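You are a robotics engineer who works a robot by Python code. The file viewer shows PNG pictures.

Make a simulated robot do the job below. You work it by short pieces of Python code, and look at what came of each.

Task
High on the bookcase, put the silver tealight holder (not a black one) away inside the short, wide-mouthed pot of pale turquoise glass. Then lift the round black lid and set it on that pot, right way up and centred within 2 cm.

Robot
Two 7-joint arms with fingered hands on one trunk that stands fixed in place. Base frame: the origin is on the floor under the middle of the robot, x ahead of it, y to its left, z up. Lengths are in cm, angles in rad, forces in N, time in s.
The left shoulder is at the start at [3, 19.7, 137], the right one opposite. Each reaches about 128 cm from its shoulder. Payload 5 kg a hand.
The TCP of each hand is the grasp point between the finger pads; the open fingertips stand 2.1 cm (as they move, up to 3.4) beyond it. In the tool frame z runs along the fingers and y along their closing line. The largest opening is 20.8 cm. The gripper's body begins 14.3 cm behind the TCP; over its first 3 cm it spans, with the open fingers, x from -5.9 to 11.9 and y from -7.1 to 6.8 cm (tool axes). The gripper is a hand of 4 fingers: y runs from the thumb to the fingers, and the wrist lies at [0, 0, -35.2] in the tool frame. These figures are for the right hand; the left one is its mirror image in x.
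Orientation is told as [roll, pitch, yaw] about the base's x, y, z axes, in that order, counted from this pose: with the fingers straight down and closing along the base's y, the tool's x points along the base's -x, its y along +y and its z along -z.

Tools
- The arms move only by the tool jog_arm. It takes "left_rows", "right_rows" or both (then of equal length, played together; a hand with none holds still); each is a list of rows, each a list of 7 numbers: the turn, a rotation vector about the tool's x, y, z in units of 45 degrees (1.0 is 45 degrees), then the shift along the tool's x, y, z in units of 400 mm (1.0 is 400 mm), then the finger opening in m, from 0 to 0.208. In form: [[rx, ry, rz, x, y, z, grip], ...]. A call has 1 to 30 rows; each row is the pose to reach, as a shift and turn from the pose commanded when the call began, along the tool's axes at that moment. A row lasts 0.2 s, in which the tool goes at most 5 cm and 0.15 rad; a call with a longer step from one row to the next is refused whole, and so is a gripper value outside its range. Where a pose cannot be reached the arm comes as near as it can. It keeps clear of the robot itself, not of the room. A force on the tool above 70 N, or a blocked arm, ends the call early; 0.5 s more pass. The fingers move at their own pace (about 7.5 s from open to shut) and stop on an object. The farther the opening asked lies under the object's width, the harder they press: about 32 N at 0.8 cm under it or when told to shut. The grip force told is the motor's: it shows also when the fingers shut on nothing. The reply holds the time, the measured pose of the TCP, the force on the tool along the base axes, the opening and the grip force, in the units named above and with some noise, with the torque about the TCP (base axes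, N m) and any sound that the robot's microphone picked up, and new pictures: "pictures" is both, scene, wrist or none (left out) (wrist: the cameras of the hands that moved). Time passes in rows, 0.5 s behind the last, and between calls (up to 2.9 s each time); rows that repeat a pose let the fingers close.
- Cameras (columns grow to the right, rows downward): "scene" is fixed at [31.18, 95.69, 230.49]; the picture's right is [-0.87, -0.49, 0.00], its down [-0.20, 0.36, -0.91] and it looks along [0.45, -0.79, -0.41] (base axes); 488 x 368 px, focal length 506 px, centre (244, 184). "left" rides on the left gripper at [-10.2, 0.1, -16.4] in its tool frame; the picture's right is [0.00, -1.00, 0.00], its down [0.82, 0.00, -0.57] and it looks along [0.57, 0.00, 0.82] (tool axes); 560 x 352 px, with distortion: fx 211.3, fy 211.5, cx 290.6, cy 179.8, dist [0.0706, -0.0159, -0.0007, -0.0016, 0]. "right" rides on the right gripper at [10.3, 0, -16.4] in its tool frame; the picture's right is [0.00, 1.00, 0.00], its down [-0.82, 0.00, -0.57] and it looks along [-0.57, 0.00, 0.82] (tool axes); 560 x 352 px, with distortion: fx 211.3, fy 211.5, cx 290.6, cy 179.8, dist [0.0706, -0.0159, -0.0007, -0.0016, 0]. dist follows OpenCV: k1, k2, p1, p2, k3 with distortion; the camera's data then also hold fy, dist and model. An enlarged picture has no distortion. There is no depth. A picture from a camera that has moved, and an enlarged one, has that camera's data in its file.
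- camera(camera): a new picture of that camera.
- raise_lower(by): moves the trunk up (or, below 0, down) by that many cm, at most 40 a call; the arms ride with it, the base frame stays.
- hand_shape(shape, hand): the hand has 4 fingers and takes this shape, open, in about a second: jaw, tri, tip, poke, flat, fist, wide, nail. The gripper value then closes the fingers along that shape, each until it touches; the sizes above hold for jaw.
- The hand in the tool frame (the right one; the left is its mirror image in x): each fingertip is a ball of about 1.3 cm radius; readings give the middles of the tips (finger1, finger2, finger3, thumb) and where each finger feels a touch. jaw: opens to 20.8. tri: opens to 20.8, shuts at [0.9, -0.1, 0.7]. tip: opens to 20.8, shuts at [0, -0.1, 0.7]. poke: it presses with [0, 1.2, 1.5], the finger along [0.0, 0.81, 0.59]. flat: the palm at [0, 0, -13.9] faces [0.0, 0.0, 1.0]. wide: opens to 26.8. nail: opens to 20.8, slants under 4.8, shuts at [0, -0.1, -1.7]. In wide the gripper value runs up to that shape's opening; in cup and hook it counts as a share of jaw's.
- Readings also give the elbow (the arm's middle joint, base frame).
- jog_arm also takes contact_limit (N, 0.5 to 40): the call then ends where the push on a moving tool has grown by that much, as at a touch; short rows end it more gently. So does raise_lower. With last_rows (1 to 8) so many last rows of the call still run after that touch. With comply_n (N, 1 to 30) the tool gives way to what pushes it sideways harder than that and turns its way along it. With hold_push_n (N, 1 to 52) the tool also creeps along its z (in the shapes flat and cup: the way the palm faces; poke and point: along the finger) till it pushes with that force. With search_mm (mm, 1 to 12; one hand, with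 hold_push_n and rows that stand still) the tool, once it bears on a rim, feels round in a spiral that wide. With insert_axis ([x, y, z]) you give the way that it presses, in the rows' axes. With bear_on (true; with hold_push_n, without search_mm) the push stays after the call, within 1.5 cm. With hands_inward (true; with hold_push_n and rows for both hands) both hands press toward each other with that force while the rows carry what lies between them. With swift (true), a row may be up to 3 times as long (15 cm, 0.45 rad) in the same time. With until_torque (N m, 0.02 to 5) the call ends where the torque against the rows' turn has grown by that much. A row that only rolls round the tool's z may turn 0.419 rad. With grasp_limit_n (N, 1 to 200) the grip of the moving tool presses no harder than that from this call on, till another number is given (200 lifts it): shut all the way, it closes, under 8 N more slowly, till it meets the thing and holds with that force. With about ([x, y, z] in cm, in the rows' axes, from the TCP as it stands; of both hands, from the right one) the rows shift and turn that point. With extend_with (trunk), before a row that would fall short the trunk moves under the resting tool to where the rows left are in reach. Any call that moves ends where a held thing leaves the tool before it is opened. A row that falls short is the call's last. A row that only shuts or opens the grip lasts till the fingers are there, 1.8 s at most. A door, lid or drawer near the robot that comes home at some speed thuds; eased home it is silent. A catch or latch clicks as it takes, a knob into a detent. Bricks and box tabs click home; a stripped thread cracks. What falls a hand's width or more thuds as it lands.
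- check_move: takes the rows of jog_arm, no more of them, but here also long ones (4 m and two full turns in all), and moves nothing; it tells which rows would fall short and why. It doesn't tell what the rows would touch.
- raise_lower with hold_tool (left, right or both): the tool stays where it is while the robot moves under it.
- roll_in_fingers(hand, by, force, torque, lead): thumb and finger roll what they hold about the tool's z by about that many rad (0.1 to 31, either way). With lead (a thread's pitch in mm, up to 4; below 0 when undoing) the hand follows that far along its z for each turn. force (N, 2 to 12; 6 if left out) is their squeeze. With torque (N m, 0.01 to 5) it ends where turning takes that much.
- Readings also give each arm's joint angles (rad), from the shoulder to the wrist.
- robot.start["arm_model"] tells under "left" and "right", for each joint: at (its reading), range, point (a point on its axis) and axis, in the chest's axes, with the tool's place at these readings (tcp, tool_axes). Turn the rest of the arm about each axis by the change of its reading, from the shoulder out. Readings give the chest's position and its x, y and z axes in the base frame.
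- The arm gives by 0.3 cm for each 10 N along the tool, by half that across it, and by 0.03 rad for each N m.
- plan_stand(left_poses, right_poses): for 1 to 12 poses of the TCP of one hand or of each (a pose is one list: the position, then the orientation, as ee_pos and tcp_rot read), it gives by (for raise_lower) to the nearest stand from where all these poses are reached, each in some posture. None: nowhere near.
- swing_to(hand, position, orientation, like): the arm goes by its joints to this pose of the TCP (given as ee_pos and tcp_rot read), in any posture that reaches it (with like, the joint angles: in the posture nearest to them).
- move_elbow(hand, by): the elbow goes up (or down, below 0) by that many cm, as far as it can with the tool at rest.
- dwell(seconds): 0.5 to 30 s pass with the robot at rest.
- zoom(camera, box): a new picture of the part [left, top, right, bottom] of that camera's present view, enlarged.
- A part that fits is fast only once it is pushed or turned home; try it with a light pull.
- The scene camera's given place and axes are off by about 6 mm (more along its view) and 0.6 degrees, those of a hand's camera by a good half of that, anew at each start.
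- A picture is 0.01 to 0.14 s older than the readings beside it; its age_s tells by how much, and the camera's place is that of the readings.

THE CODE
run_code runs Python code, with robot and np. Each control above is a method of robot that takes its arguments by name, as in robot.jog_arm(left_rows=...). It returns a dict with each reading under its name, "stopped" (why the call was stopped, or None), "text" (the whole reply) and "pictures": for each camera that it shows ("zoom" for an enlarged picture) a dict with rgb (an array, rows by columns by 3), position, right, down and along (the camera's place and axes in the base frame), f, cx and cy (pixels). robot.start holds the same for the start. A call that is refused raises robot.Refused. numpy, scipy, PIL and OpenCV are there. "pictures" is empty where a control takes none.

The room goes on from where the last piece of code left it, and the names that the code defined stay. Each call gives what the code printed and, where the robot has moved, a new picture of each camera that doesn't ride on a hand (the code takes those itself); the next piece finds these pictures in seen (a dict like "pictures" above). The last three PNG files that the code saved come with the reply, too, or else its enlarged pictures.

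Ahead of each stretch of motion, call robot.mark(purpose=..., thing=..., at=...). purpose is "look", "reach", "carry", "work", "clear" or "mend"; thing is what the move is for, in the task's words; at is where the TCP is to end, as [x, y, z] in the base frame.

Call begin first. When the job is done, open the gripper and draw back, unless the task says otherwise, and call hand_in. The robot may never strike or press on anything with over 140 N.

Request:
begin()

```text
The code runs in /workdir/runs/start0.
t: 0.0
left_ee_pos: [27.54, 53.13, 162.89]
left_tcp_rot: [0.001, 0.003, -0.001]
left_force: [-0.8, 0.2, -0.2]
left_moment: [-0.01, 0.03, -0.01]
left_grip_width: 20.77
left_gripper_force: 0.1
left_shape: jaw
left_fingertips: [[-3.71, 11.7, 0.79], [0.0, 11.76, 0.81], [3.69, 11.76, 0.77], [0.01, -11.97, 0.63]]
left_joint angles: [1.107, -0.389, 0.367, 1.477, -0.12, 1.785, 0.78]
left_elbow: [-2.18, 22.35, 184.56]
right_ee_pos: [55.66, -19.61, 145.31]
right_tcp_rot: [0.0, 0.001, 0.0]
right_force: [0.0, 0.4, -0.9]
right_moment: [0.02, -0.01, 0.02]
right_grip_width: 20.8
right_gripper_force: 0.0
right_shape: jaw
right_fingertips: [[3.68, 11.68, 0.91], [0.02, 11.58, 0.84], [-3.71, 11.62, 0.92], [-0.02, -11.98, 0.6]]
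right_joint angles: [0.049, 0.14, 0.368, 1.665, -0.384, 1.47, -1.189]
right_elbow: [13.51, -34.6, 181.41]
trunk travel left (down, up): [-22.2, 26.8]
chest position: [0.28, 0.05, 136.86]
chest axes: [[1.0, 0.0, -0.002], [0.0, 1.0, -0.0006], [0.002, 0.0006, 1.0]]
at 0 s; pictures: scene
```

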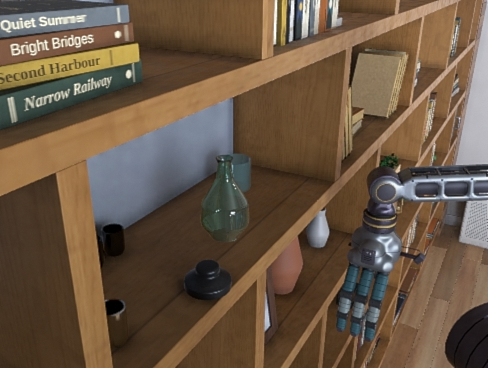

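```python
from PIL import Image
import json
print({k:v for k,v in robot.start.items() if k not in('pictures','text')})
def sv(p,name,s=1):
    im=Image.fromarray(p['rgb'])
    if s!=1: im=im.resize((int(im.width*s),int(im.height*s)),Image.LANCZOS)
    im.save(name)
S=robot.camera(camera='scene')['pictures']['scene']
L=robot.camera(camera='left')['pictures']['left']
Rr=robot.camera(camera='right')['pictures']['right']
sv(S,'s.png',2.5);sv(L,'l.png',2);sv(Rr,'r.png',2)
for p in (S,L,Rr): print({k:v for k,v in p.items() if k!='rgb'})
```

```text
{'stopped': None, 't': 0.0, 'left_ee_pos': [27.54, 53.13, 162.89], 'left_tcp_rot': [0.001, 0.003, -0.001], 'left_force': [-0.8, 0.2, -0.2], 'left_moment': [-0.01, 0.03, -0.01], 'left_grip_width': 20.77, 'left_gripper_force': 0.1, 'left_shape': 'jaw', 'left_fingertips': [[-3.71, 11.7, 0.79], [0.0, 11.76, 0.81], [3.69, 11.76, 0.77], [0.01, -11.97, 0.63]], 'left_joint angles': [1.107, -0.389, 0.367, 1.477, -0.12, 1.785, 0.78], 'left_elbow': [-2.18, 22.35, 184.56], 'right_ee_pos': [55.66, -19.61, 145.31], 'right_tcp_rot': [0.0, 0.001, 0.0], 'right_force': [0.0, 0.4, -0.9], 'right_moment': [0.02, -0.01, 0.02], 'right_grip_width': 20.8, 'right_gripper_force': 0.0, 'right_shape': 'jaw', 'right_fingertips': [[3.68, 11.68, 0.91], [0.02, 11.58, 0.84], [-3.71, 11.62, 0.92], [-0.02, -11.98, 0.6]], 'right_joint angles': [0.049, 0.14, 0.368, 1.665, -0.384, 1.47, -1.189], 'right_elbow': [13.51, -34.6, 181.41], 'trunk travel left (down, up)': [-22.2, 26.8], 'chest position': [0.28, 0.05, 136.86], 'chest axes': [[1.0, 0.0, -0.002], [0.0, 1.0, -0.0006], [0.002, 0.0006, 1.0]], 'arm_model': {'left': {'at': [1.10724, -0.38851, 0.36582, 1.47672, -0.1199, 1.78582, 0.78086], 'range': [[-2.25147, 2.25147], [-1.46608, 2.05949], [-2.56563, 2.56563], [0.03491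, 2.56563], [-2.86234, 2.86234], [-2.00713, 2.00713], [-3.00197, 3.00197]], 'point': [[2.75, 13.51, -16.54], [2.72, 19.61, 0.19], [0.26, 19.59, 14.33], [-2.44, 22.54, 47.86], [6.25, 32.05, 55.08], [26.88, 52.89, 61.57], [26.9, 52.89, 54.57]], 'axis': [[-0.0019, 0.3424, 0.9396], [-0.8941, 0.4202, -0.1549], [0.1714, 0.0015, -0.9852], [-0.6869, 0.717, -0.1184], [-0.687, -0.6938, -0.2159], [-0.7103, 0.7039, -0.0017], [-0.0031, -0.0007, 1.0]], 'slides': [False, False, False, False, False, False, False], 'tcp': [26.99, 52.91, 26.35], 'tool_axes': [[-1.0, 0.0, -0.0031], [0.0, 1.0, 0.0007], [0.0031, 0.0007, -1.0]]}, 'right': {'at': [0.048, 0.13875, 0.36844, 1.66487, -0.38345, 1.46922, -1.18805], 'range': [[-2.25147, 2.25147], [-1.46608, 2.05949], [-2.56563, 2.56563], [0.03491, 2.56563], [-2.86234, 2.86234], [-2.00713, 2.00713], [-3.00197, 3.00197]], 'point': [[2.75, -13.65, -16.55], [2.72, -19.77, 0.17], [4.68, -24.74, 13.49], [13.29, -34.87, 44.52], [27.3, -30.97, 47.11], [55.03, -19.81, 44.16], [55.05, -19.8, 37.16]], 'axis': [[0.0019, 0.3434, -0.9392], [0.0474, 0.9381, 0.3431], [0.1363, -0.3464, 0.9282], [-0.3122, 0.8741, 0.3721], [0.9232, 0.3715, -0.0982], [-0.3734, 0.9277, -0.0002], [0.0031, 0.001, -1.0]], 'slides': [False, False, False, False, False, False, False], 'tcp': [55.14, -19.78, 8.95], 'tool_axes': [[-1.0, 0.0001, -0.0031], [0.0001, 1.0, 0.001], [0.0031, 0.001, -1.0]]}}}
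{'position': array([ 31.18,  95.69, 230.49]), 'right': array([-0.8705, -0.4922,  0.    ]), 'down': array([-0.2036,  0.3601, -0.9104]), 'along': array([ 0.4481, -0.7925, -0.4137]), 'f': 505.5, 'cx': 244.0, 'cy': 184.0, 'age_s': 0.062}
{'position': array([ 38.04,  53.23, 179.35]), 'right': array([ 4.8e-03, -1.0e+00,  6.0e-04]), 'down': array([-0.82  , -0.0036,  0.5723]), 'along': array([-0.5722, -0.0033, -0.82  ]), 'f': 211.3, 'cx': 290.6, 'cy': 179.8, 'fy': 211.5, 'dist': array([ 0.0706, -0.0159, -0.0007, -0.0016,  0.    ]), 'model': 'radial', 'age_s': 0.022}
{'position': array([ 45.5 , -19.64, 161.84]), 'right': array([ 0.0052,  1.    , -0.0014]), 'down': array([ 0.8207, -0.0035,  0.5713]), 'along': array([ 0.5713, -0.0042, -0.8207]), 'f': 211.3, 'cx': 290.6, 'cy': 179.8, 'fy': 211.5, 'dist': array([ 0.0706, -0.0159, -0.0007, -0.0016,  0.    ]), 'model': 'radial', 'age_s': 0.035}
at 0 s; pictures: s.png, l.png, r.png
```

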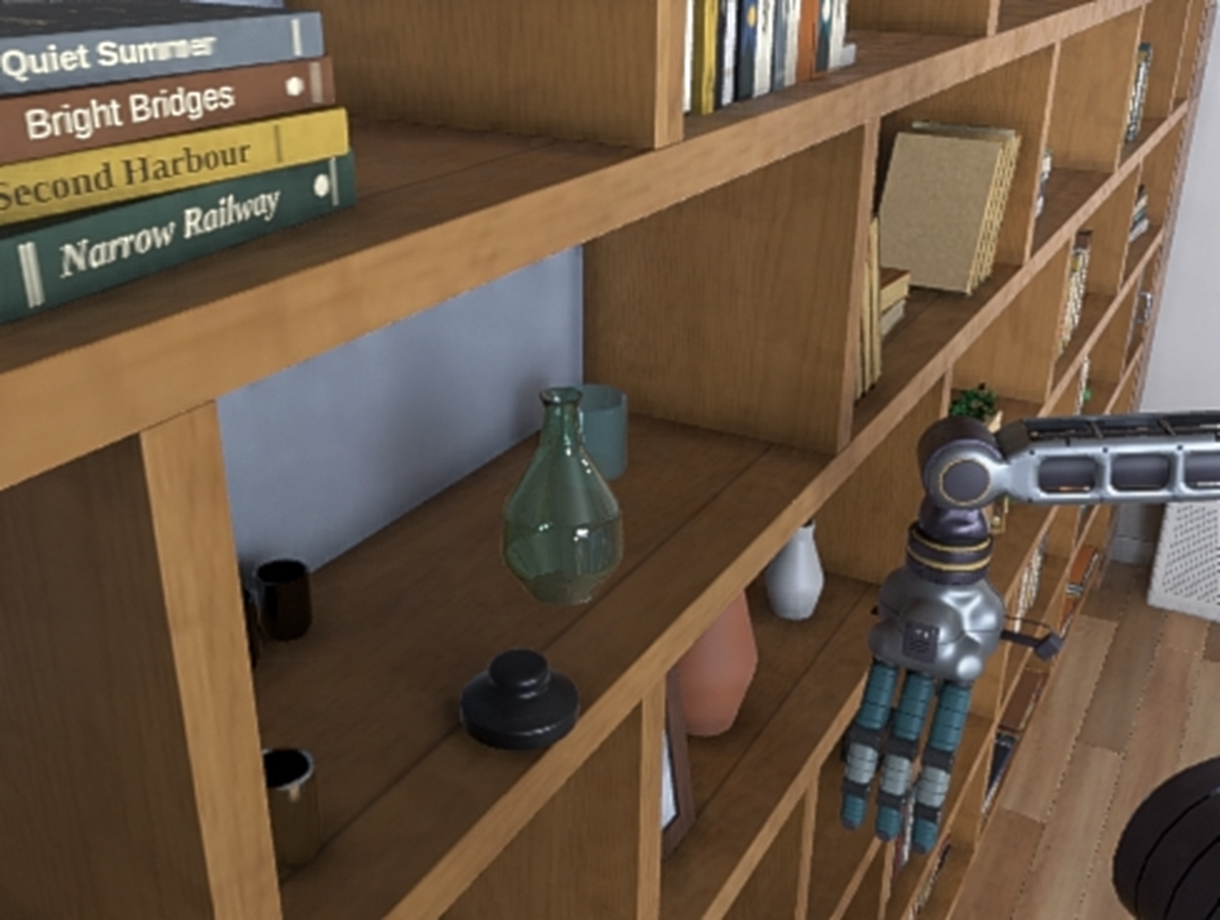

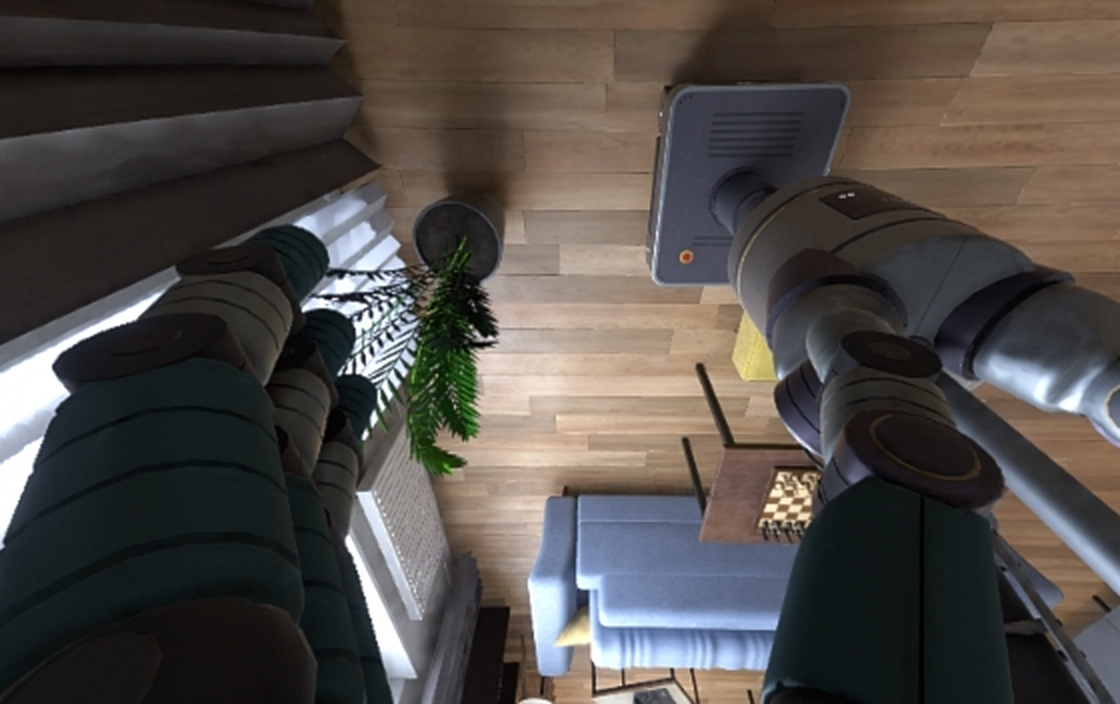

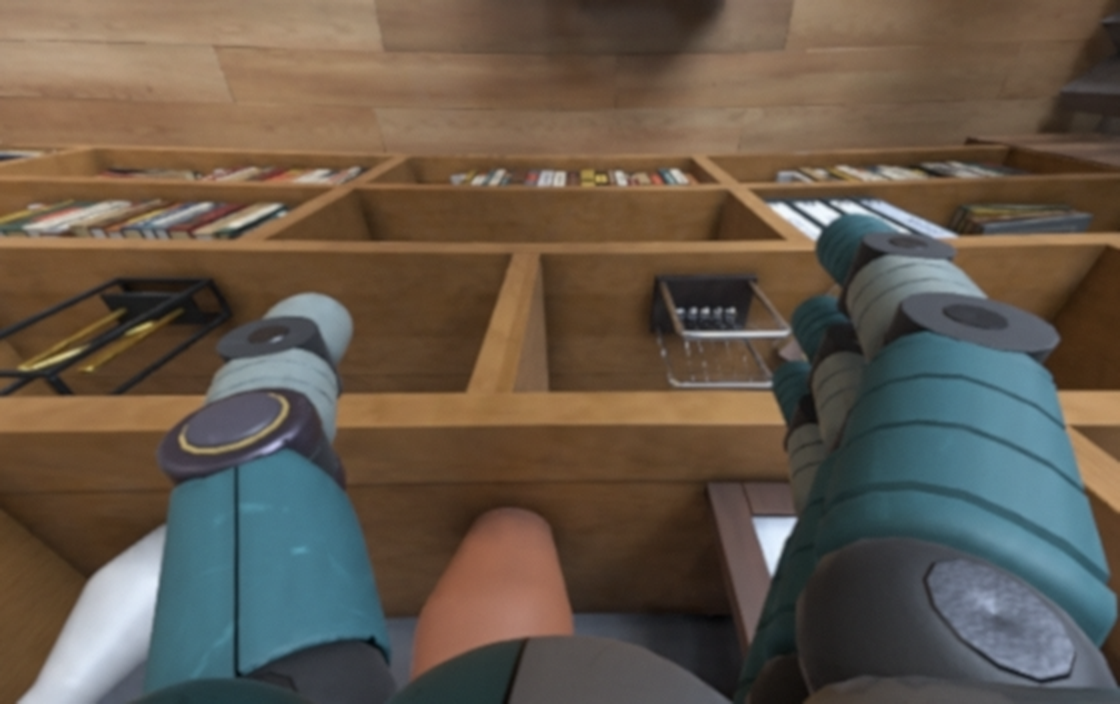

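```python
Z={}
for n,b in dict(a=[80,205,170,368],b=[165,235,255,315],c=[185,135,285,250]).items():
    Z[n]=robot.zoom(camera='scene',box=b)['pictures']['zoom']
    print(Z[n]['rgb'].shape,{k:v for k,v in Z[n].items() if k!='rgb'})
    sv(Z[n],f'z{n}.png',1.5)
```

```text
(368, 488, 3) {'position': array([ 31.18,  95.69, 230.49]), 'right': array([-0.8705, -0.4922,  0.    ]), 'down': array([-0.2036,  0.3601, -0.9104]), 'along': array([ 0.4481, -0.7925, -0.4137]), 'f': 1141.3, 'cx': 512.7, 'cy': -47.4, 'age_s': 0.062}
(368, 488, 3) {'position': array([ 31.18,  95.69, 230.49]), 'right': array([-0.8705, -0.4922,  0.    ]), 'down': array([-0.2036,  0.3601, -0.9104]), 'along': array([ 0.4481, -0.7925, -0.4137]), 'f': 2325.5, 'cx': 400.4, 'cy': -234.6, 'age_s': 0.062}
(368, 488, 3) {'position': array([ 31.18,  95.69, 230.49]), 'right': array([-0.8705, -0.4922,  0.    ]), 'down': array([-0.2036,  0.3601, -0.9104]), 'along': array([ 0.4481, -0.7925, -0.4137]), 'f': 1617.7, 'cx': 272.8, 'cy': 156.8, 'age_s': 0.062}
at 0 s; pictures: za.png, zb.png, zc.png
```

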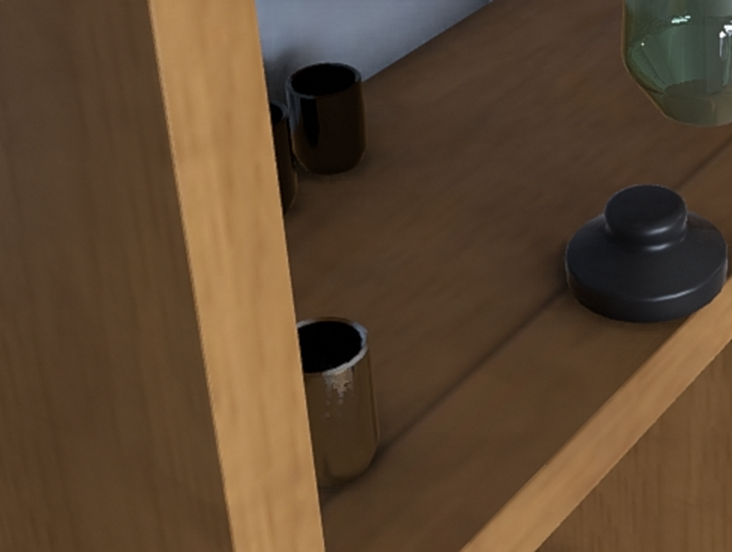

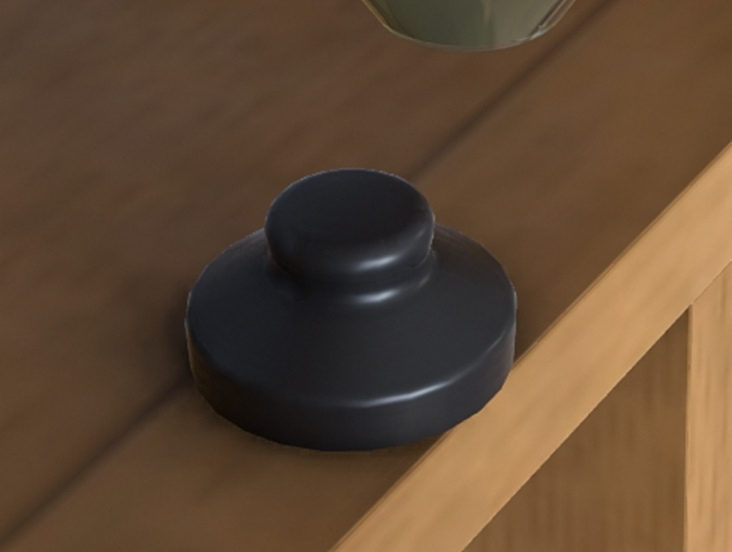

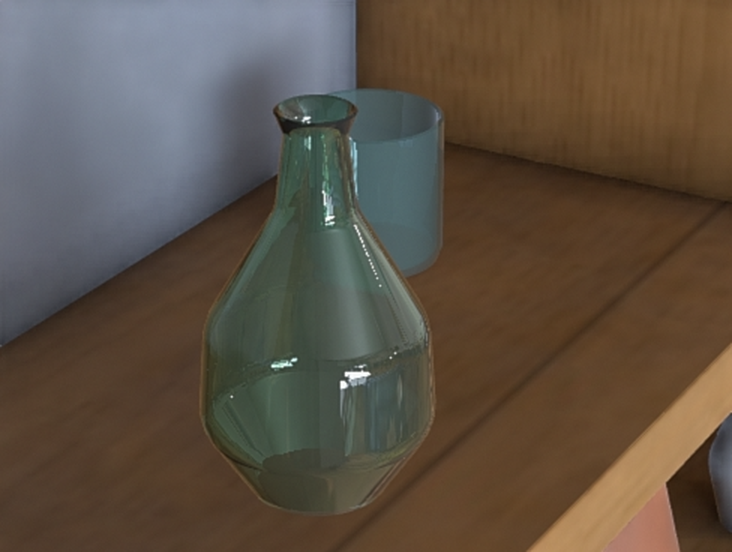

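```python
import cv2
from scipy.spatial.transform import Rotation as Rot
def ray(p,u,v):
    if 'dist' in p and p['dist'] is not None:
        K=np.array([[p['f'],0,p['cx']],[0,p.get('fy',p['f']),p['cy']],[0,0,1]])
        x,y=cv2.undistortPointsIter(np.array([[[u,v]]],float),K,np.array(p['dist'],float),None,None,(cv2.TERM_CRITERIA_COUNT|cv2.TERM_CRITERIA_EPS,100,1e-9))[0,0]
    else:
        x=(u-p['cx'])/p['f'];y=(v-p['cy'])/p['f']
    d=np.array(p['along'])+x*np.array(p['right'])+y*np.array(p['down'])
    return np.array(p['position'],float),d/np.linalg.norm(d)
def hit(p,u,v,ax,val):
    o,d=ray(p,u,v);return o+d*(val-o[ax])/d[ax]
def proj(p,P):
    P=np.atleast_2d(np.array(P,float))-np.array(p['position'])
    c=np.stack([P@np.array(p['right']),P@np.array(p['down']),P@np.array(p['along'])],1)
    if 'dist' in p and p['dist'] is not None:
        K=np.array([[p['f'],0,p['cx']],[0,p.get('fy',p['f']),p['cy']],[0,0,1]])
        return cv2.projectPoints(c,np.zeros(3),np.zeros(3),K,np.array(p['dist'],float))[0][:,0]
    return np.stack([p['cx']+p['f']*c[:,0]/c[:,2],p['cy']+p['f']*c[:,1]/c[:,2]],1)
def tri(rs):
    A=np.zeros((3,3));b=np.zeros(3)
    for o,d in rs:
        M=np.eye(3)-np.outer(d,d);A+=M;b+=M@o
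    P=np.linalg.solve(A,b)
    return P,[np.linalg.norm(np.cross(P-o,d)) for o,d in rs]
np.set_printoptions(precision=2,suppress=True,linewidth=160)
Z['d']=robot.zoom(camera='scene',box=[240,245,400,368])['pictures']['zoom'];sv(Z['d'],'zd.png',2)
Z['e']=robot.zoom(camera='scene',box=[220,60,400,200])['pictures']['zoom'];sv(Z['e'],'ze.png',2)
Z['r']=robot.zoom(camera='right',box=[170,150,430,352])['pictures']['zoom'];sv(Z['r'],'zr.png',2)
```

```text
at 0 s; pictures: zd.png, ze.png, zr.png
```

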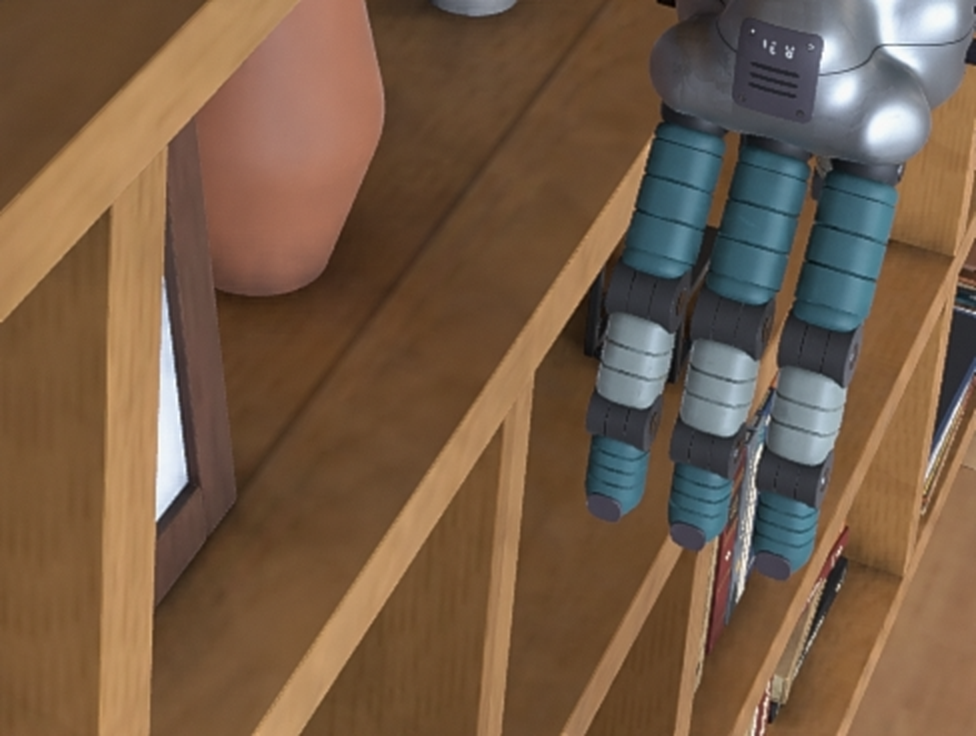

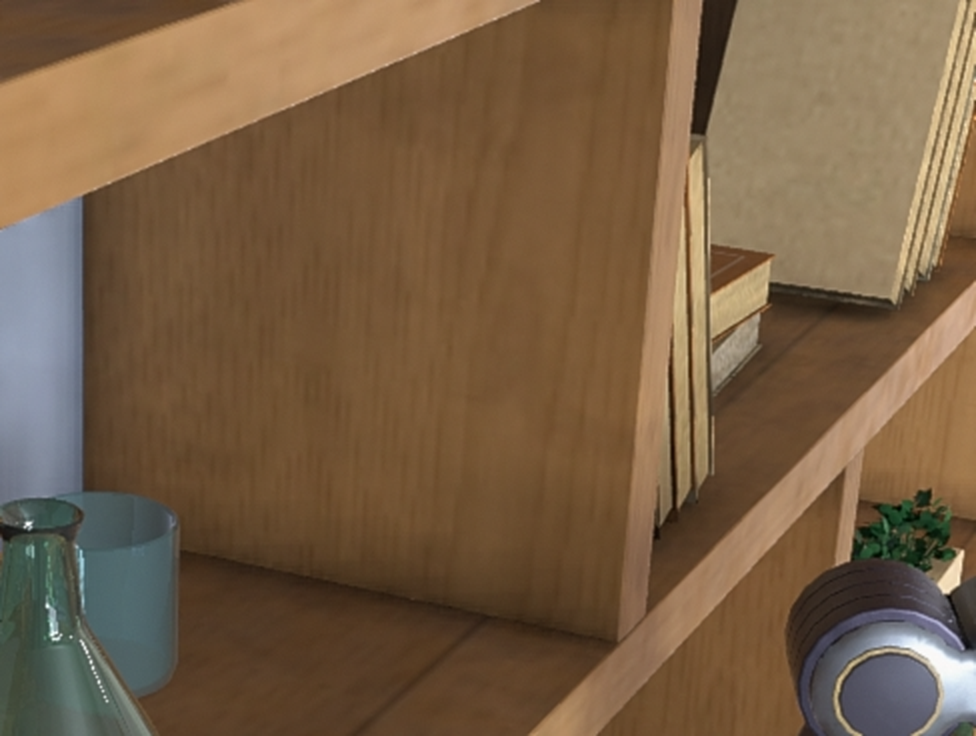

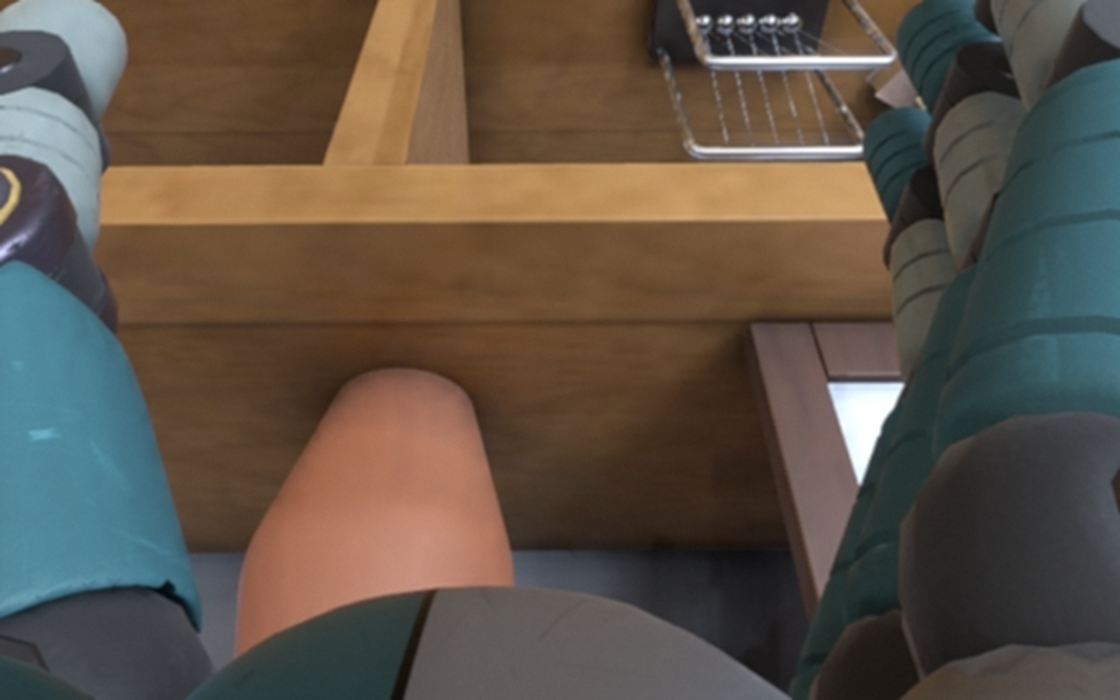

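```python
for a,b in [((502,423),(404,164)),((533,372),(323,165)),((235,503),(750,323))]:
    print(tri([ray(Z['d'],a[0]/2,a[1]/2),ray(Z['r'],b[0]/2,b[1]/2)]))
# fingertip check
for t in robot.start['right_fingertips']:
    P=np.array([55.66,-19.61,145.31])+np.array(t)*[-1,1,-1]
    print(P,proj(Z['d'],P)*2)
for X in (75,77,79,81):
    print('X',X)
    for n,(u,v) in dict(shelf_r=(836,453),shelf_l=(385,918),top_l=(216,400),top_l2=(141,432),top_r=(866,123),top_far=(1140,0)).items():
        print(n,hit(S,u/2.5,v/2.5,0,X))
```

```text
(array([ 72.53, -26.73, 128.06]), [np.float64(0.4255689091708946), np.float64(0.4255689091708567)])
(array([ 72.56, -31.35, 128.15]), [np.float64(0.39099861058923746), np.float64(0.39099861058925245)])
(array([ 78.76,  -7.51, 134.37]), [np.float64(0.3614546477976646), np.float64(0.3614546477976456)])
[ 51.98  -7.93 144.4 ] [[816.39 511.82]]
[ 55.64  -8.03 144.47] [[732.41 480.46]]
[ 59.37  -7.99 144.39] [[647.67 454.02]]
[ 55.68 -31.59 144.71] [[881.56 194.94]]
X 75
shelf_r [ 75.   -36.05 169.49]
shelf_l [ 75.    48.14 168.92]
top_l [ 75.    56.26 208.23]
top_l2 [ 75.    60.79 208.26]
top_r [ 75.   -37.12 207.52]
top_far [  75.   -219.43  207.53]
X 77
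shelf_r [ 77.   -42.06 166.7 ]
shelf_l [ 77.    45.97 166.11]
top_l [ 77.    54.46 207.21]
top_l2 [ 77.    59.19 207.24]
top_r [ 77.   -43.18 206.47]
top_far [  77.   -233.82  206.49]
X 79
shelf_r [ 79.   -48.07 163.92]
shelf_l [ 79.   43.8 163.3]
top_l [ 79.    52.66 206.19]
top_l2 [ 79.    57.6  206.23]
top_r [ 79.   -49.25 205.42]
top_far [  79.   -248.2   205.44]
X 81
shelf_r [ 81.   -54.08 161.14]
shelf_l [ 81.    41.63 160.49]
top_l [ 81.    50.86 205.18]
top_l2 [ 81.    56.01 205.21]
top_r [ 81.   -55.31 204.37]
top_far [  81.   -262.58  204.39]
at 0 s; pictures: none, as the robot has not moved
```

```python
def zm(cam,box,name,s=2):
    p=robot.zoom(camera=cam,box=box)['pictures']['zoom'];Z[name]=p;sv(p,f'z{name}.png',s);return p
zm('scene',[320,290,401,351],'f');zm('scene',[80,290,161,351],'g');zm('scene',[200,143,281,204],'h')
```

```text
at 0 s; pictures: zf.png, zg.png, zh.png
```

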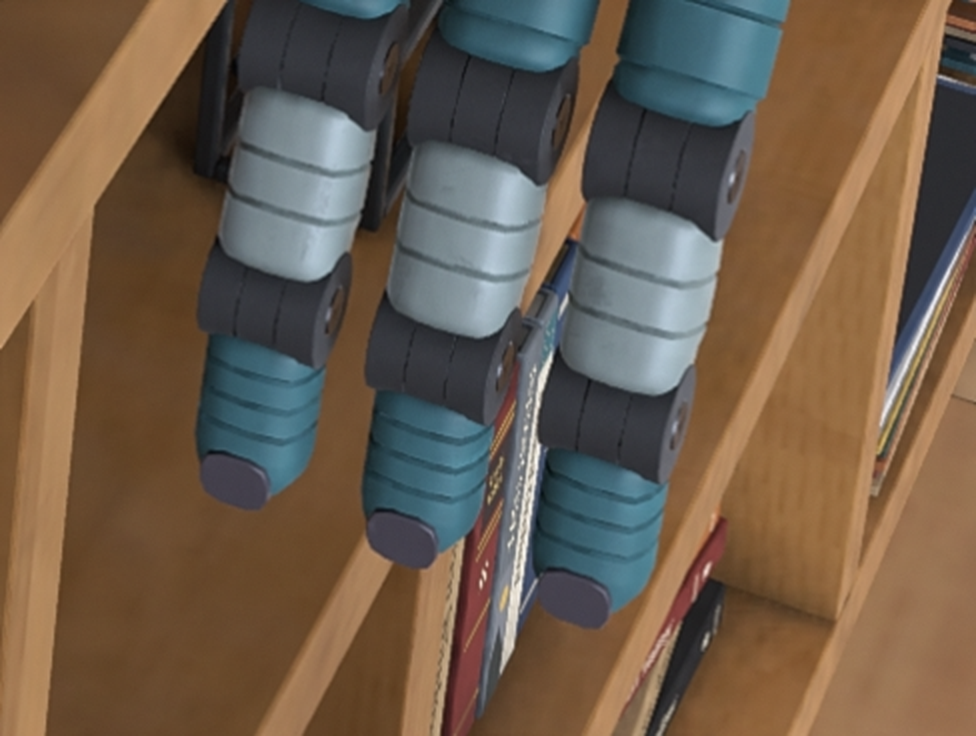

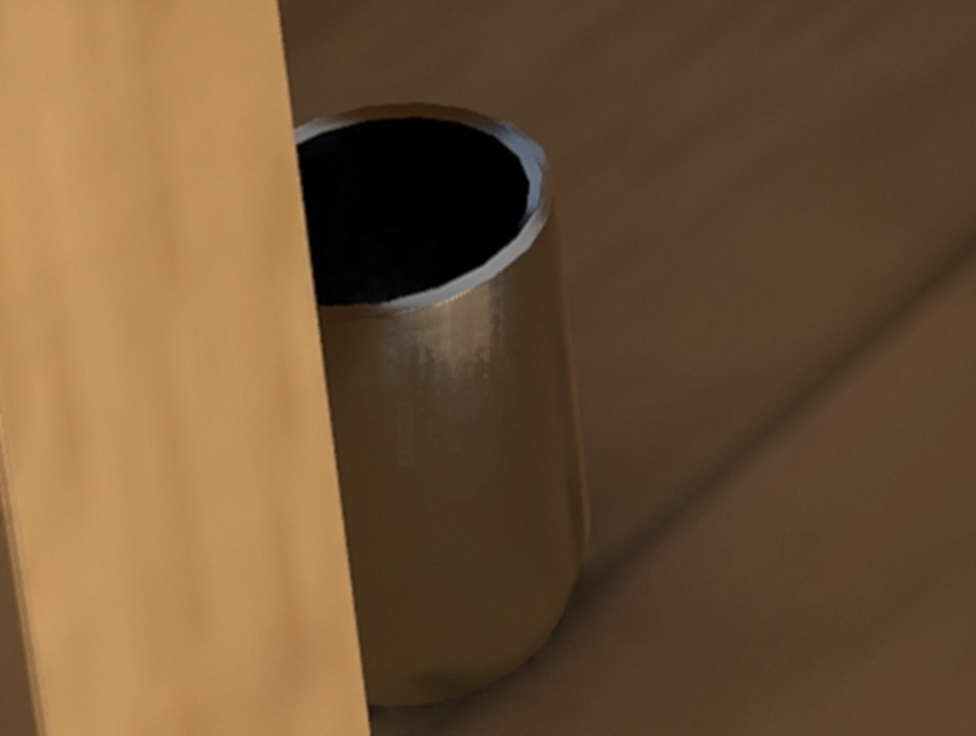

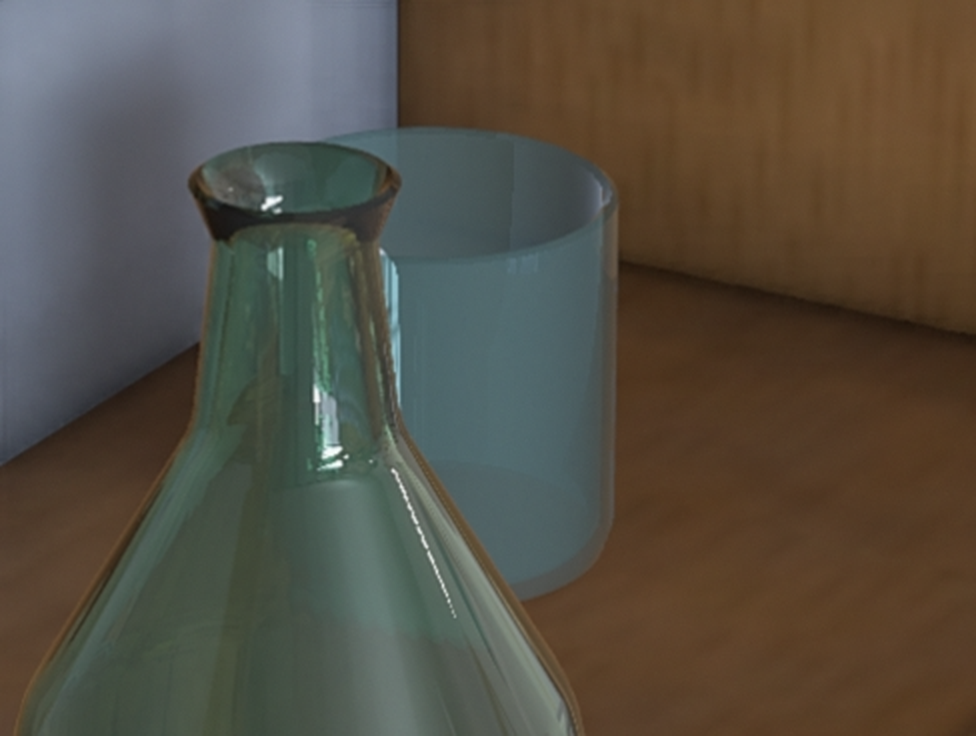

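```python
from scipy.ndimage import map_coordinates,gaussian_filter1d
from scipy.optimize import least_squares
def edgefit(p,a,b,w=2.5,n=30):
    g=p['rgb'].astype(float)
    a=np.array(a,float);b=np.array(b,float);t=(b-a)/np.linalg.norm(b-a);nn=np.array([-t[1],t[0]])
    s=np.arange(-w-1,w+1.01,0.1);pts=[]
    for k in np.linspace(0.04,0.96,n):
        c=a+(b-a)*k
        pr=np.zeros((len(s),3))
        for e in (-1,0,1):
            q=c+e*t+s[:,None]*nn-0.5
            pr+=np.stack([map_coordinates(g[...,ch],[q[:,1],q[:,0]],order=1,mode='nearest') for ch in range(3)],1)
        gr=np.linalg.norm(gaussian_filter1d(pr,6,axis=0,order=1),axis=1);gr[:10]=0;gr[-10:]=0
        pts.append((k,s[np.argmax(gr)]))
    pts=np.array(pts)
    r=least_squares(lambda x:x[0]+x[1]*pts[:,0]-pts[:,1],[0,0],loss='cauchy',f_scale=0.2)
    return a+nn*r.x[0],b+nn*(r.x[0]+r.x[1]),np.median(abs(r.fun))
lines=dict( # scene 2.5x coordinates
 shelf_top=((390,914),(830,458)), shelf_top_far=((855,440),(1180,104)),
 ceil_bot=((5,488),(1130,8)), ceil_top=((5,370),(1080,4)),
 left_in=((217,410),(278,915)), left_out=((142,440),(214,915)),
 right_in=((865,130),(837,448)), back_v=((582,250),(582,380)), back_h=((320,562),(530,435)), right_h=((635,416),(830,452)),
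 low_top=((706,916),(838,712)), low_div=((643,710),(638,915)), up_div=((657,5),(654,145)))
LF={}
for k,(a,b) in lines.items():
    LF[k]=edgefit(S,np.array(a)/2.5,np.array(b)/2.5);print(k,LF[k][0]*2.5,LF[k][1]*2.5,round(LF[k][2],2))
```

```text
shelf_top [389.2  913.23] [832.98 460.87] 0.07
shelf_top_far [854.3  439.32] [1181.08  105.04] 0.04
ceil_bot [  4.79 487.5 ] [1130.97   10.27] 0.13
ceil_top [  5.99 372.91] [1080.67    5.96] 0.06
left_in [217.27 409.97] [282.41 914.47] 0.13
left_out [140.38 440.25] [214.4  914.94] 0.07
right_in [865.14 130.01] [836.81 447.98] 0.07
back_v [582.75 250.  ] [582.75 380.  ] 0.0
back_h [322.18 565.6 ] [530.19 435.32] 0.05
right_h [635.63 412.56] [829.77 453.26] 0.1
low_top [704.52 915.04] [839.38 712.9 ] 0.05
low_div [642.53 709.99] [637.42 914.99] 0.1
up_div [657.76   5.02] [654.67 145.01] 0.1
at 0 s; pictures: none, as the robot has not moved
```

```python
def corr(p,c):
    # c: rotvec (cam axes) , shift (cam axes)
    q=dict(p);M=np.stack([p['right'],p['down'],p['along']],1).astype(float)
    M2=M@Rot.from_rotvec(c[:3]).as_matrix()
    q['right'],q['down'],q['along']=M2.T;q['position']=np.array(p['position'])+M@c[3:6];return q
RL=dict(low_top=edgefit(Z['r'],(55,112),(435,110)),low_bot=edgefit(Z['r'],(55,83.5),(425,81)),low_back=edgefit(Z['r'],(260,275),(390,274)))
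print(RL)
names=['yaw','X','Xb','zs','zc','zt','zl','zlb','yl','ylo','yr','yd','yu','y1','y2']
x0=dict(yaw=0,X=73,Xb=108,zs=171,zc=208,zt=212,zl=132,zlb=128,yl=57,ylo=61,yr=-30,yd=20,yu=0,y1=-27,y2=-31)
def linres(p,uv,P,d):
    o,r=ray(p,*uv);n=np.cross(d,P-o);n/=np.linalg.norm(n);return r@n
def basic(cs,cr,g):
    Rz=Rot.from_euler('z',g['yaw']).as_matrix();ex,ey,ez=Rz.T
    W=lambda *a:Rz@np.array(a)
    s=corr(S,cs);out=[]
    X=g['X']
    D=dict(shelf_top=(W(X,0,g['zs']),ey),shelf_top_far=(W(X,0,g['zs']),ey),ceil_bot=(W(X,0,g['zc']),ey),ceil_top=(W(X,0,g['zt']),ey),left_in=(W(X,g['yl'],0),ez),left_out=(W(X,g['ylo'],0),ez),right_in=(W(X,g['yr'],0),ez),back_v=(W(g['Xb'],g['yr'],0),ez),back_h=(W(g['Xb'],0,g['zs']),ey),right_h=(W(0,g['yr'],g['zs']),ex),low_top=(W(X,0,g['zl']),ey),low_div=(W(X,g['yd'],0),ez),up_div=(W(X,g['yu'],0),ez))
    for k,(P,d) in D.items():
        for uv in LF[k][:2]: out.append(linres(s,uv,P,d)*505/0.3)
    r=corr(Z['r'],cr)
    for k,(P,d) in dict(low_top=(W(X,0,g['zl']),ey),low_bot=(W(X,0,g['zlb']),ey),low_back=(W(g['Xb'],0,g['zl']),ey)).items():
        for uv in RL[k][:2]: out.append(linres(r,uv,P,d)/0.002)
    d=corr(Z['d'],cs)
    for a,b,y in [((502,423),(404,164),g['y1']),((533,372),(323,165),g['y2'])]:
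        out+=list((proj(d,W(X,y,g['zlb']))[0]*2-a)/3);out+=list((proj(r,W(X,y,g['zlb']))[0]*2-b)/2)
    f=corr(Z['f'],cs)
    for t,uv in zip(robot.start['right_fingertips'][:3],[(594,563),(422,505),(253,448)]):
        P=np.array([55.66,-19.61,145.31])+np.array(t)*[-1,1,-1]
        out+=list((proj(f,P)[0]*2-uv)/15)
    out+=list(cs[:3]/0.0105)+list(cs[3:]/[.6,.6,1.0])+list(cr[:3]/0.006)+list(cr[3:]/[.35,.35,.5])
    return out
def res(x): return basic(x[:6],x[6:12],dict(zip(names,x[12:])))
r=least_squares(res,np.r_[np.zeros(12),[x0[n] for n in names]],loss='soft_l1',x_scale='jac')
sd=np.sqrt(np.diag(np.linalg.inv(r.jac.T@r.jac)))
cs=r.x[:6];cr=r.x[6:12];G=dict(zip(names,r.x[12:]))
print(cs*[57,57,57,1,1,1],cr*[57,57,57,1,1,1]);print({k:(round(v,3),round(s_,3)) for (k,v),s_ in zip(G.items(),sd[12:])});print(r.fun)
```

```text
{'low_top': (array([ 55.  , 112.28]), array([435.  , 109.88]), np.float64(0.05954204550136033)), 'low_bot': (array([55.  , 83.17]), array([425. ,  81.2]), np.float64(0.10089596434152004)), 'low_back': (array([260.  , 275.39]), array([390.01, 275.11]), np.float64(0.18024869114109449))}
[ 0.54  0.46 -0.19  0.3  -0.23  0.01] [ 0.05 -0.01  0.07 -0.01  0.03  0.01]
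{'yaw': (np.float64(0.002), np.float64(0.005)), 'X': (np.float64(70.488), np.float64(0.262)), 'Xb': (np.float64(102.63), np.float64(0.511)), 'zs': (np.float64(175.373), np.float64(0.383)), 'zc': (np.float64(211.013), np.float64(0.478)), 'zt': (np.float64(215.149), np.float64(0.497)), 'zl': (np.float64(135.545), np.float64(0.438)), 'zlb': (np.float64(131.181), np.float64(0.496)), 'yl': (np.float64(59.187), np.float64(0.565)), 'ylo': (np.float64(63.418), np.float64(0.579)), 'yr': (np.float64(-27.361), np.float64(0.77)), 'yd': (np.float64(18.322), np.float64(0.524)), 'yu': (np.float64(18.113), np.float64(0.576)), 'y1': (np.float64(-26.34), np.float64(0.606)), 'y2': (np.float64(-30.644), np.float64(0.653))}
[ 0.21  0.67  0.86  0.1  -0.09  0.63  0.09 -0.44  0.2  -0.25 -0.16  0.2   0.62  1.66 -0.1   0.31  0.18  0.1  -0.83 -0.91 -0.19  0.16 -0.59  0.7  -0.14  0.15
 -0.15  0.31 -0.06 -0.23 -0.02 -0.13  0.16 -0.87  0.3   0.28 -0.28  0.83 -0.31  0.01 -0.06  0.09  0.16 -0.29  0.08 -0.07  0.9   0.77 -0.32  0.49 -0.39  0.01
  0.16 -0.03  0.21 -0.02  0.1   0.01]
at 0 s; pictures: none, as the robot has not moved
```

```python
def circ(c,r,n=360):
    a=np.linspace(0,2*np.pi,n);return np.array(c)+r*np.stack([np.cos(a),np.sin(a),0*a],1)
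def cdist(p,c,r,pts,s=2):
    q=proj(p,circ(c,r,720))*s;m=q.mean(0);o=[]
    for u in pts:
        d=np.linalg.norm(q-u,axis=1);i=d.argmin()
        t=q[(i+1)%719]-q[i-1 if i>0 else 718];nn=np.array([-t[1],t[0]]);nn/=np.linalg.norm(nn)
        o.append((np.array(u)-q[i])@nn)
    return o
zs=G['zs']
pg=corr(Z['g'],cs);ph=corr(Z['h'],cs);pb=corr(Z['b'],cs);pc=corr(Z['c'],cs);pa=corr(Z['a'],cs)
f=lambda x:cdist(pg,[x[0],x[1],zs+x[2]],x[3],[(297,127),(345,108),(410,101),(490,114),(540,148),(552,190),(530,245),(470,292),(400,314),(322,318)])+cdist(pg,[x[0],x[1],zs],x[3]*0.8,[(380,708),(440,703),(500,680),(545,642)])+cdist(pg,[x[0],x[1],zs+1.2],x[3],[(589,525)])
r=least_squares(f,[78,50,7,2.5]);print('holder',r.x,r.fun);H0=r.x
f=lambda x:cdist(ph,[x[0],x[1],zs+x[2]],x[3],[(325,140),(380,129),(440,126),(520,135),(590,161),(619,200),(590,235),(520,258),(440,266),(400,264)])+cdist(ph,[x[0],x[1],zs],x[3]*0.97,[(525,600),(570,583),(600,555)])+cdist(ph,[x[0],x[1],zs+0.4],x[3],[(612,520)])
r=least_squares(f,[95,-10,10,5]);print('pot',r.x,r.fun);P0=r.x
f=lambda x:cdist(pb,[x[0],x[1],zs],x[2],[(195,385),(230,422),(280,444),(340,451),(400,446),(460,424),(500,390)],1.5)+cdist(pb,[x[0],x[1],zs+x[3]],x[2],[(186,320),(517,305),(400,400),(300,403),(480,362),(205,360)],1.5)+cdist(pb,[x[0],x[1],zs+x[5]],x[4],[(265,222),(435,218),(350,168),(370,265)],1.5)
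r=least_squares(f,[76,30,5,2,2.5,5]);print('lid',r.x,r.fun);L0=r.x
f=lambda x:cdist(pc,[x[0],x[1],zs],x[2],[(265,500),(290,512),(320,516),(350,511),(378,497)],1.5)+cdist(pc,[x[0],x[1],zs+x[3]],x[4],[(274,109),(357,109),(315,94),(315,125)],1.5)+cdist(pc,[x[0],x[1],zs+6],x[5],[(200,400),(436,400)],1.5)
r=least_squares(f,[82,10,3,20,2,6]);print('vase',r.x,r.fun);V0=r.x
print('black',hit(pa,324/1.5,79/1.5,2,zs+H0[2]),hit(pa,250/1.5,117/1.5,2,zs+H0[2]),hit(pa,328/1.5,160/1.5,2,zs))
```

```text
holder [79.26 50.02  6.53  2.22] [-1.2   2.05  0.85 -0.17 -0.32 -1.75  1.23  3.09  0.49 -2.68  0.34 -0.05 -0.13 -0.16 -0.31]
pot [ 92.4  -10.74   8.04   4.14] [-2.01  0.62  1.8   1.46 -0.14  1.16  1.91  0.9   0.29 -1.24  0.57  0.55 -2.02 -1.79]
lid [74.54 30.28  4.39  1.43  2.27  4.25] [-0.64 -0.55  0.59 -0.08  0.73  0.18 -1.09  0.57  0.82  0.65  0.9  -2.69  0.87 -1.9  -0.23  1.89  1.95]
vase [81.37 12.66  2.91 25.68 19.41  6.08] [  0.05   0.03   0.47  -0.6    0.04  -0.25   0.3  -15.52  15.48  -0.11   0.12]
black [ 96.35  31.07 181.9 ] [ 96.89  36.45 181.9 ] [ 97.84  30.02 175.37]
at 0 s; pictures: none, as the robot has not moved
```

```python
R0=np.diag([-1.,1,-1])
def Rm(rpy): return Rot.from_euler('xyz',rpy).as_matrix()@R0
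def rpy(down,yaw): return [0,-np.radians(90-down),np.radians(yaw)]
poses=[[79.3,50,181]+rpy(25,50),[70,39,189]+rpy(25,50),[70,10,191]+rpy(25,20),[92.4,-10.7,191]+rpy(25,-15),[92.4,-10.7,184.7]+rpy(25,-15),[74.5,30.3,179.1]+rpy(25,20),[72,-12,191]+rpy(25,0)]
print(robot.plan_stand(right_poses=[[float(v) for v in p] for p in poses])['text'])
AM=robot.start['arm_model']['right']
def fk(q,chest=np.array([0.28,0.05,136.86])):
    R=np.eye(3);t=np.zeros(3);pts=[]
    for i in range(7):
        p=np.array(AM['point'][i]);a=np.array(AM['axis'][i]);a=a/np.linalg.norm(a)
        pts.append(R@p+t+chest)
        Ri=Rot.from_rotvec(a*(q[i]-AM['at'][i])).as_matrix()
        t=t+R@(p-Ri@p);R=R@Ri
    return R@np.array(AM['tcp'])+t+chest,R@np.array(AM['tool_axes']).T,np.array(pts)
rg=np.array(AM['range'])
def ik(P,R,q0,dz):
    def f(q):
        p,r,_=fk(q,np.array([0.28,0.05,136.86+dz]));return np.r_[p-P,30*Rot.from_matrix(r@R.T).as_rotvec(),0.3*(q-q0)]
    s=least_squares(f,q0,bounds=(rg[:,0],rg[:,1]));return s.x,np.linalg.norm(s.fun[:6])
for dz in (10,18,25):
    q=np.array(AM['at']);print('dz',dz)
    for i in [6,2,1,0,2,3,4,5]:
        p=poses[i];q,e=ik(np.array(p[:3]),Rm(p[3:]),q,dz);print(i,q,round(e,2),fk(q,np.array([0.28,0.05,136.86+dz]))[2][[3,5]].ravel())
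# vase profile
for n,(u,v) in dict(top=(315,109),neck=(315,205),sh=(318,320),bel=(318,410)).items():
    o,d=ray(pc,u/1.5,v/1.5);t=((V0[:2]-o[:2])@d[:2])/(d[:2]@d[:2]);print(n,o+t*d,t/pc['f']/1.5*np.array([42,42,113,118]))
zm('scene',[330,160,488,290],'i')
```

```text
by: 20.0
dz 10
6 [-0.07 -0.05  0.53  1.61 -0.98  0.85 -0.79] 0.01 [  3.86 -34.06 192.86  40.09 -12.   205.89]
2 [-0.2   0.11  0.66  1.54 -0.94  0.8  -0.87] 0.0 [ 10.97 -31.82 192.82  40.01  -0.91 205.88]
1 [-0.35  0.57  0.84  1.19 -0.86  0.76 -1.26] 0.01 [ 28.39 -21.01 187.78  49.48  14.56 203.87]
0 [-0.51  0.88  0.75  0.88 -0.96  0.73 -1.32] 0.0 [ 35.4   -9.03 180.84  58.78  25.55 195.88]
2 [-0.29  0.11  0.55  1.54 -0.92  0.79 -0.88] 0.01 [ 10.59 -31.51 192.97  40.02  -0.91 205.89]
3 [-0.4   0.48  0.28  1.   -1.28  1.1  -0.65] 0.01 [ 26.25 -23.26 188.91  61.57  -2.44 205.88]
4 [-0.36  0.43  0.26  1.21 -1.33  1.01 -0.49] 0.0 [ 24.81 -25.12 189.48  61.58  -2.43 199.58]
5 [-0.59  0.47  0.45  1.48 -1.36  0.83 -0.41] 0.0 [ 22.77 -19.16 190.8   44.51  19.39 193.98]
dz 18
6 [-0.02 -0.1   0.52  1.82 -1.08  0.7  -0.63] 0.01 [  2.02 -34.22 200.81  40.09 -12.   205.89]
2 [-0.15  0.07  0.64  1.75 -1.05  0.65 -0.7 ] 0.0 [  9.39 -32.62 200.85  40.01  -0.91 205.88]
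1 [-0.26  0.55  0.84  1.41 -0.97  0.59 -1.12] 0.01 [ 28.48 -23.64 195.55  49.48  14.56 203.87]
0 [-0.43  0.86  0.72  1.12 -1.08  0.57 -1.14] 0.0 [ 36.46 -12.11 188.64  58.78  25.56 195.88]
2 [-0.24  0.07  0.54  1.75 -1.04  0.65 -0.71] 0.01 [  9.15 -32.41 200.94  40.02  -0.91 205.89]
3 [-0.32  0.43  0.3   1.26 -1.37  1.   -0.45] 0.0 [ 24.88 -25.89 197.34  61.58  -2.44 205.88]
4 [-0.3   0.41  0.27  1.41 -1.45  0.93 -0.29] 0.0 [ 24.51 -26.72 197.4   61.58  -2.43 199.58]
5 [-0.54  0.48  0.46  1.64 -1.54  0.78 -0.19] 0.0 [ 23.93 -19.68 198.26  44.51  19.39 193.98]
dz 25
6 [-0.01 -0.1   0.49  1.97 -1.25  0.61 -0.42] 0.02 [  1.78 -34.3  207.77  40.1  -12.   205.9 ]
2 [-0.14  0.07  0.61  1.91 -1.23  0.55 -0.49] 0.0 [  9.26 -32.84 207.8   40.01  -0.91 205.88]
1 [-0.22  0.55  0.82  1.57 -1.13  0.47 -0.94] 0.01 [ 29.04 -24.79 202.07  49.48  14.56 203.87]
0 [-0.39  0.86  0.69  1.26 -1.26  0.46 -0.95] 0.0 [ 37.53 -13.38 194.81  58.78  25.56 195.88]
2 [-0.21  0.06  0.53  1.91 -1.22  0.54 -0.5 ] 0.01 [  9.09 -32.67 207.88  40.02  -0.91 205.89]
3 [-0.27  0.42  0.31  1.43 -1.48  0.94 -0.27] 0.0 [ 24.8  -27.22 204.16  61.58  -2.44 205.88]
4 [-0.25  0.42  0.28  1.55 -1.58  0.89 -0.11] 0.0 [ 25.25 -27.55 203.87  61.58  -2.43 199.58]
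5 [-0.5   0.52  0.47  1.76 -1.72  0.77  0.02] 0.0 [ 25.86 -19.53 204.27  44.51  19.39 193.98]
top [ 81.44  12.7  193.65] [1.8  1.8  4.83 5.05]
neck [ 81.48  12.72 189.2 ] [1.82 1.82 4.91 5.13]
sh [ 81.41  12.68 183.65] [1.86 1.86 5.02 5.24]
bel [ 81.44  12.7  179.14] [1.9  1.9  5.11 5.34]
at 0 s; pictures: scene, zi.png
```

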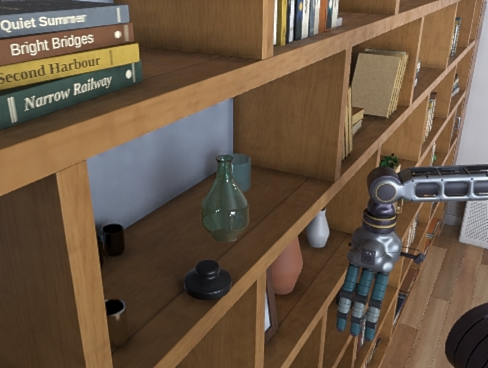

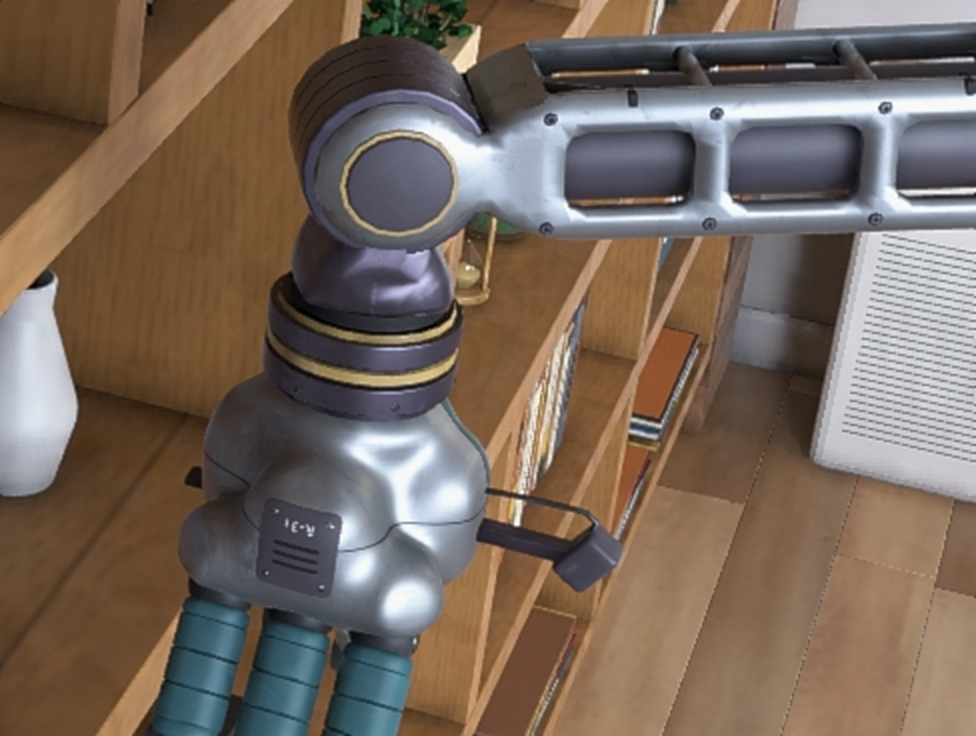

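```python
robot.mark(purpose='reach',thing='silver tealight holder',at=[79.3,50.0,181.0])
r=robot.raise_lower(by=20);print(r['stopped'])
last=robot.hand_shape(shape='tip',hand='right');print(last['text'])
zm('scene',[320,150,440,300],'j')
p=robot.camera(camera='right')['pictures']['right'];Z['r1']=p;sv(p,'r.png',2)
```

```text
None
t: 3.9
left_ee_pos: [27.67, 53.21, 182.8]
left_tcp_rot: [-0.001, 0.003, -0.001]
left_force: [1.2, -0.6, -0.4]
left_moment: [-0.01, 0.02, 0.02]
left_grip_width: 20.77
left_gripper_force: 0.0
left_shape: jaw
left_fingertips: [[-3.71, 11.7, 0.79], [0.0, 11.76, 0.81], [3.69, 11.76, 0.77], [0.01, -11.97, 0.63]]
left_joint angles: [1.107, -0.387, 0.367, 1.475, -0.12, 1.787, 0.782]
left_elbow: [-1.87, 22.93, 204.62]
right_ee_pos: [55.73, -19.59, 165.47]
right_tcp_rot: [0.0, 0.001, 0.0]
right_force: [0.7, -0.8, -1.0]
right_moment: [0.04, 0.03, -0.01]
right_grip_width: 20.8
right_gripper_force: 0.0
right_shape: tip
right_fingertips: [[3.73, 15.97, -1.59], [0.02, 11.58, 0.84], [-3.7, 15.85, -1.65], [-0.04, -12.04, 0.56]]
right_joint angles: [0.045, 0.14, 0.367, 1.663, -0.382, 1.471, -1.189]
right_elbow: [13.63, -34.58, 201.44]
trunk travel left (down, up): [-42.2, 6.8]
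chest position: [0.29, 0.23, 156.8]
chest axes: [[1.0, 0.0, -0.0021], [0.0, 1.0, -0.0005], [0.0021, 0.0005, 1.0]]
at 4 s; pictures: scene, zj.png, r.png
```

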